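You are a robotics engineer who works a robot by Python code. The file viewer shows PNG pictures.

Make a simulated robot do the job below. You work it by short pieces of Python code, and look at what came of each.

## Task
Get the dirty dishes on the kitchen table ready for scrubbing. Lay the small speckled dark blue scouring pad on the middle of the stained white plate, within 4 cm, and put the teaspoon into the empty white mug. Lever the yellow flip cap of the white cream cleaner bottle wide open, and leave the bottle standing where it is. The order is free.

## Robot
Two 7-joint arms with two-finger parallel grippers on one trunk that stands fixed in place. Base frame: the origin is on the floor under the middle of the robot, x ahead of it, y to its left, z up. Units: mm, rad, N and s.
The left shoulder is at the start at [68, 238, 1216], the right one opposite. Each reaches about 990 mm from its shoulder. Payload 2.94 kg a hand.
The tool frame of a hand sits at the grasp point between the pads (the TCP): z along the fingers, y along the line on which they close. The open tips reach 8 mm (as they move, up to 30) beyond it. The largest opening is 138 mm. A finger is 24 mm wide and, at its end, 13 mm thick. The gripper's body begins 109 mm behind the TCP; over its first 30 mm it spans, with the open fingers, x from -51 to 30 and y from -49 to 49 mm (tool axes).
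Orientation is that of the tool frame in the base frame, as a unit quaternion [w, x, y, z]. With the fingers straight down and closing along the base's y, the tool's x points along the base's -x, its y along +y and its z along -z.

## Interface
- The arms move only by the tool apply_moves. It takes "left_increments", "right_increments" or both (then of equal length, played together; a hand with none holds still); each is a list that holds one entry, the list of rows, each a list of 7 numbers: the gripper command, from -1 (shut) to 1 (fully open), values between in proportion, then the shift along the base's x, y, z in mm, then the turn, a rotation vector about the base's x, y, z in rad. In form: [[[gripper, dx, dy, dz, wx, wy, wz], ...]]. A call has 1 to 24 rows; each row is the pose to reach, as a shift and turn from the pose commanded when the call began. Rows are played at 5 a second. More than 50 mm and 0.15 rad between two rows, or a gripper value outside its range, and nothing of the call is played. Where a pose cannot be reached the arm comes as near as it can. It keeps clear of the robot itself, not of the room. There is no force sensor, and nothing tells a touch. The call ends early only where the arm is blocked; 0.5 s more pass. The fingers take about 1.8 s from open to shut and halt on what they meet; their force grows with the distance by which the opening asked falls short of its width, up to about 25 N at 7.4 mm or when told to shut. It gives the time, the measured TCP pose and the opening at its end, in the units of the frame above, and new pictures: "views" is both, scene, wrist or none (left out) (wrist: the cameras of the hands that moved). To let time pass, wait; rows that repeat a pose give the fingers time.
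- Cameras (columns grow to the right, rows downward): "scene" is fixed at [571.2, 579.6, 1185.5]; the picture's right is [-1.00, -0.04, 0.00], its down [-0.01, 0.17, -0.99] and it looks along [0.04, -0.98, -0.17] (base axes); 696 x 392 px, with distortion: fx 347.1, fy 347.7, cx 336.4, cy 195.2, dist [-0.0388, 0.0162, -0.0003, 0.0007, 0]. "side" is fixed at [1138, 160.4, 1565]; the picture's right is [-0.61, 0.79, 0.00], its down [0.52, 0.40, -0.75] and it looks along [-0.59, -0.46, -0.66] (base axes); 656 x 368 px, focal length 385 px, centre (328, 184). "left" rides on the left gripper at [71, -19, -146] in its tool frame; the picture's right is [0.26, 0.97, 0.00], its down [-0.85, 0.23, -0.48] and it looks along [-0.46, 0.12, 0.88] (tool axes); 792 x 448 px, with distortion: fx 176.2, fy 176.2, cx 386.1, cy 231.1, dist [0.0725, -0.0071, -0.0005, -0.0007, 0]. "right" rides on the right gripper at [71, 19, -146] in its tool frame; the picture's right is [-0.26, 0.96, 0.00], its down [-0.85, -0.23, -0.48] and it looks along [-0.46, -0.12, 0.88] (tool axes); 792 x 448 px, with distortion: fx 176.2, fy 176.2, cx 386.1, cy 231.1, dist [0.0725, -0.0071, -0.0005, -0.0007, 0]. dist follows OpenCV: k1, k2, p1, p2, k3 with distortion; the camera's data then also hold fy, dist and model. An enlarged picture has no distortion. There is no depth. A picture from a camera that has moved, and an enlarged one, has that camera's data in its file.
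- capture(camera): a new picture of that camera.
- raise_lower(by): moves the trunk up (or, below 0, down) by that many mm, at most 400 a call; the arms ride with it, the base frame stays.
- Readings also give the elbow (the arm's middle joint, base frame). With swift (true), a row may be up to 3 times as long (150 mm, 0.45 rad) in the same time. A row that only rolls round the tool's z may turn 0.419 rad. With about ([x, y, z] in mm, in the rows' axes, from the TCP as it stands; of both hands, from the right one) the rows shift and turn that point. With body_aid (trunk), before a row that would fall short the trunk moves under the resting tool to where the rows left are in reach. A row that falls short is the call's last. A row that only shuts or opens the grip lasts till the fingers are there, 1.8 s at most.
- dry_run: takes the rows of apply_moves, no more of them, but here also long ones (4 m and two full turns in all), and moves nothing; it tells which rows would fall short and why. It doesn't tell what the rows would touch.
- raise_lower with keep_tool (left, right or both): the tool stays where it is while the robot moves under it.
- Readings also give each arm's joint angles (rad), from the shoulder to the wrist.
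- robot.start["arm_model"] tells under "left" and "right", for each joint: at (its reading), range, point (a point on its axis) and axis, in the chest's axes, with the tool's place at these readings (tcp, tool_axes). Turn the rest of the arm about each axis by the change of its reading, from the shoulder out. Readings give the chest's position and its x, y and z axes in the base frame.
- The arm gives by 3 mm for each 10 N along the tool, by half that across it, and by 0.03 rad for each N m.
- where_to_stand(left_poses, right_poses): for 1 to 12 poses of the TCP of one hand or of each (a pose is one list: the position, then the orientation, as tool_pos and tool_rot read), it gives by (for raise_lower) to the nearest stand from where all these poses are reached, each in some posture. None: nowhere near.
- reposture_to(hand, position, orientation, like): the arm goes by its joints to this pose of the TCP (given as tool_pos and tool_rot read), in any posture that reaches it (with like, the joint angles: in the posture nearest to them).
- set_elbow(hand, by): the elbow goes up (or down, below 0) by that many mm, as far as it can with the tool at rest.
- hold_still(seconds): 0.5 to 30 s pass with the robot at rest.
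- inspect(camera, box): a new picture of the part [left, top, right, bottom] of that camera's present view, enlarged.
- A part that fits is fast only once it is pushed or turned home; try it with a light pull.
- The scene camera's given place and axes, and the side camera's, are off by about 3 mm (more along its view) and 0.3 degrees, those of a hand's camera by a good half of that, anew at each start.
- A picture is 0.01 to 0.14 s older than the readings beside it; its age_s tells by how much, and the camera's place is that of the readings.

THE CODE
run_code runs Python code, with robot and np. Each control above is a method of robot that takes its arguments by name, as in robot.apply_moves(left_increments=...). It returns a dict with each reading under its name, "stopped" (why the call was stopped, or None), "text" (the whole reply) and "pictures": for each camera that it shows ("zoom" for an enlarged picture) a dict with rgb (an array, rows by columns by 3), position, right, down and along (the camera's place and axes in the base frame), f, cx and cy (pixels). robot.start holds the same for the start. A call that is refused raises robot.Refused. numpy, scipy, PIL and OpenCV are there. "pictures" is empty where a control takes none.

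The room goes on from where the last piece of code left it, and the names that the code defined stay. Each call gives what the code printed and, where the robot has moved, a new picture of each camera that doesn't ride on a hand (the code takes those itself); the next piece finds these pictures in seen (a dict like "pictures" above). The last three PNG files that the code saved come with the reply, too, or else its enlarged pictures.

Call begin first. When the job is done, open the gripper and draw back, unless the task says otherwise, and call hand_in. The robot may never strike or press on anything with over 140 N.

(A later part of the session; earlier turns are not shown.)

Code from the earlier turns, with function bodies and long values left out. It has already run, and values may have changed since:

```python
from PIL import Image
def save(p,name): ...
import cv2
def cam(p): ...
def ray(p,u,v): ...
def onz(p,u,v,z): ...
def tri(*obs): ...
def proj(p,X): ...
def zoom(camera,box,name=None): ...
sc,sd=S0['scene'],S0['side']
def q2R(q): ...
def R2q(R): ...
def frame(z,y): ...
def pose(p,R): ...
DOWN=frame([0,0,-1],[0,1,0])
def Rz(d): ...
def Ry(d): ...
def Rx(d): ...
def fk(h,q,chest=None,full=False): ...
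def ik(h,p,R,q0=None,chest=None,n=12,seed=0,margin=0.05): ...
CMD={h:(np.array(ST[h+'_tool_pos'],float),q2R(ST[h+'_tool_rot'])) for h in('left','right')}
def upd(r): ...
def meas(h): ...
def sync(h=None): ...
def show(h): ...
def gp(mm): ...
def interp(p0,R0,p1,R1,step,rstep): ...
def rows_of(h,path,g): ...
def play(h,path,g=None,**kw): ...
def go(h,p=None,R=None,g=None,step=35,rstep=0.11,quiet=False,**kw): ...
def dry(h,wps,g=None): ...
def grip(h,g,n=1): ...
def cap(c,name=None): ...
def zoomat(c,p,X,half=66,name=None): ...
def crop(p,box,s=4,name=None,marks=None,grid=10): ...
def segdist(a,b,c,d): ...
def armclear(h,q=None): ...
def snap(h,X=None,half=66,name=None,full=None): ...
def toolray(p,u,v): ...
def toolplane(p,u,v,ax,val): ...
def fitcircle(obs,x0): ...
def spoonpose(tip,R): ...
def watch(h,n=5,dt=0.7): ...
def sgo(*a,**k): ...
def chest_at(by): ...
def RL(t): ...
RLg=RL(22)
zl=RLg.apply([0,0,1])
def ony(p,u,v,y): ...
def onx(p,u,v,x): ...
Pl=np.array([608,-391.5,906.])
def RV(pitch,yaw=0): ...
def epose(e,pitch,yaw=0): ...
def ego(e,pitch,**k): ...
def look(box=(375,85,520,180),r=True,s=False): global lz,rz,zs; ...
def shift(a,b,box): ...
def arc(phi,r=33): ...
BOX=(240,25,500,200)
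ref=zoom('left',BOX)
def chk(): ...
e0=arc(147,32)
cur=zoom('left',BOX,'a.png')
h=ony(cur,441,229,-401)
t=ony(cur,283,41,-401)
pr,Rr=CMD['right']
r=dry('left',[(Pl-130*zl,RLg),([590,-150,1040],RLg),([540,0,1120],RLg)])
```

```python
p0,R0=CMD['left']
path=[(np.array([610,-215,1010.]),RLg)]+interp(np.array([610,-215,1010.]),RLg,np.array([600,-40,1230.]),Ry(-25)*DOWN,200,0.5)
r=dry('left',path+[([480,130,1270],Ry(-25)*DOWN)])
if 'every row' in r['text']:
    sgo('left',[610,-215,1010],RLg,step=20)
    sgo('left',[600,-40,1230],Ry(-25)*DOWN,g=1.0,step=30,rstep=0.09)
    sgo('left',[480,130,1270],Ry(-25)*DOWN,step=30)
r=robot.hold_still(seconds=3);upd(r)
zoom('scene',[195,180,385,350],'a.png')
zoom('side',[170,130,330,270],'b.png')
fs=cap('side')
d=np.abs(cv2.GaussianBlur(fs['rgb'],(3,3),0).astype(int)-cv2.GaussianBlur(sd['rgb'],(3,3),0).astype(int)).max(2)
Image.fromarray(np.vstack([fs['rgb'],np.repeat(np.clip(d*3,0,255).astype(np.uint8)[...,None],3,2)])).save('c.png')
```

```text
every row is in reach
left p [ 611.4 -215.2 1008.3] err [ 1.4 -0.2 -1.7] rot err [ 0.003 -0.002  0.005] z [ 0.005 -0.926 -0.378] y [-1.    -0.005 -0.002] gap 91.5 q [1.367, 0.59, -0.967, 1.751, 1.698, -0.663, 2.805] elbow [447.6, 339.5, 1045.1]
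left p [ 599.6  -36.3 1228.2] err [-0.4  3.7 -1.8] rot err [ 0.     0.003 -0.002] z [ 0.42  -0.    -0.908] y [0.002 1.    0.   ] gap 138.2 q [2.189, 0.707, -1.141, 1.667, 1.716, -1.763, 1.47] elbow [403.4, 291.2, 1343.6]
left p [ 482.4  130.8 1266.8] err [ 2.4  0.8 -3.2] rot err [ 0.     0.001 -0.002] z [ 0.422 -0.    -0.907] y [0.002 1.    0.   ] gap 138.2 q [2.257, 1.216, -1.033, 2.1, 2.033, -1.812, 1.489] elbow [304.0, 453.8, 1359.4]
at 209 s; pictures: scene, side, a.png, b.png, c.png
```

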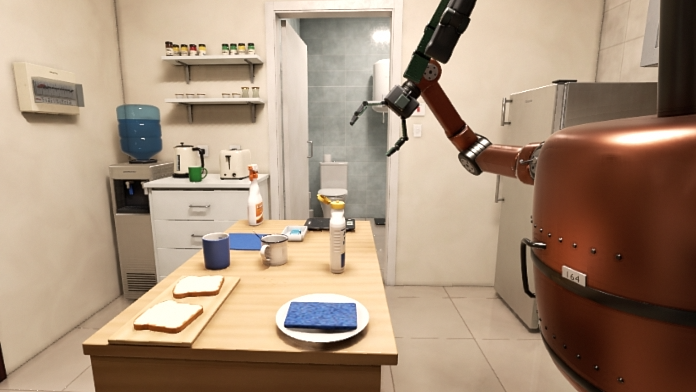

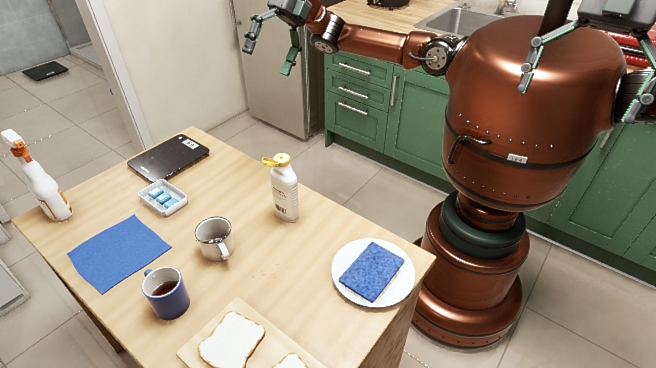

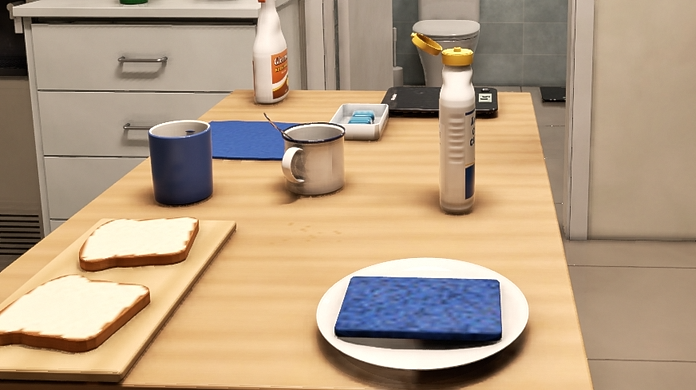

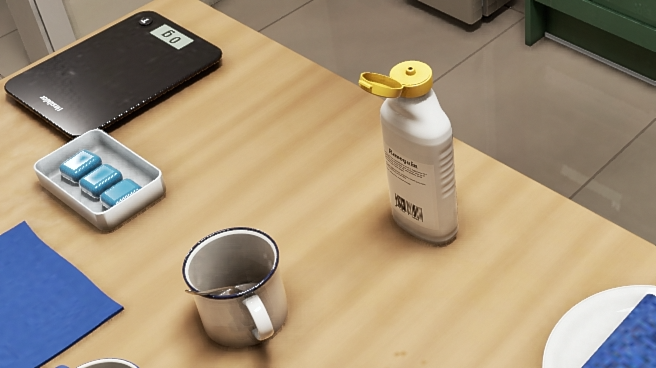

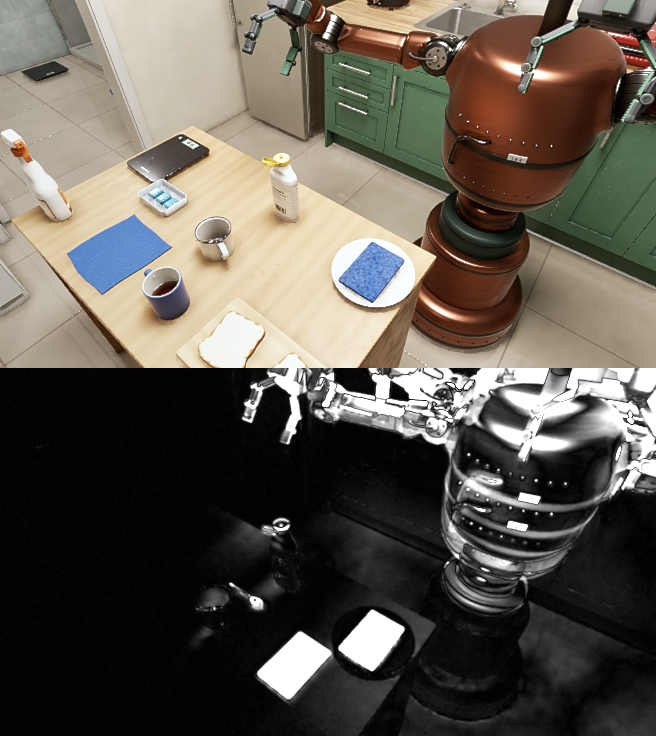

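Request:
hand_in()

```text
Handed in.
```

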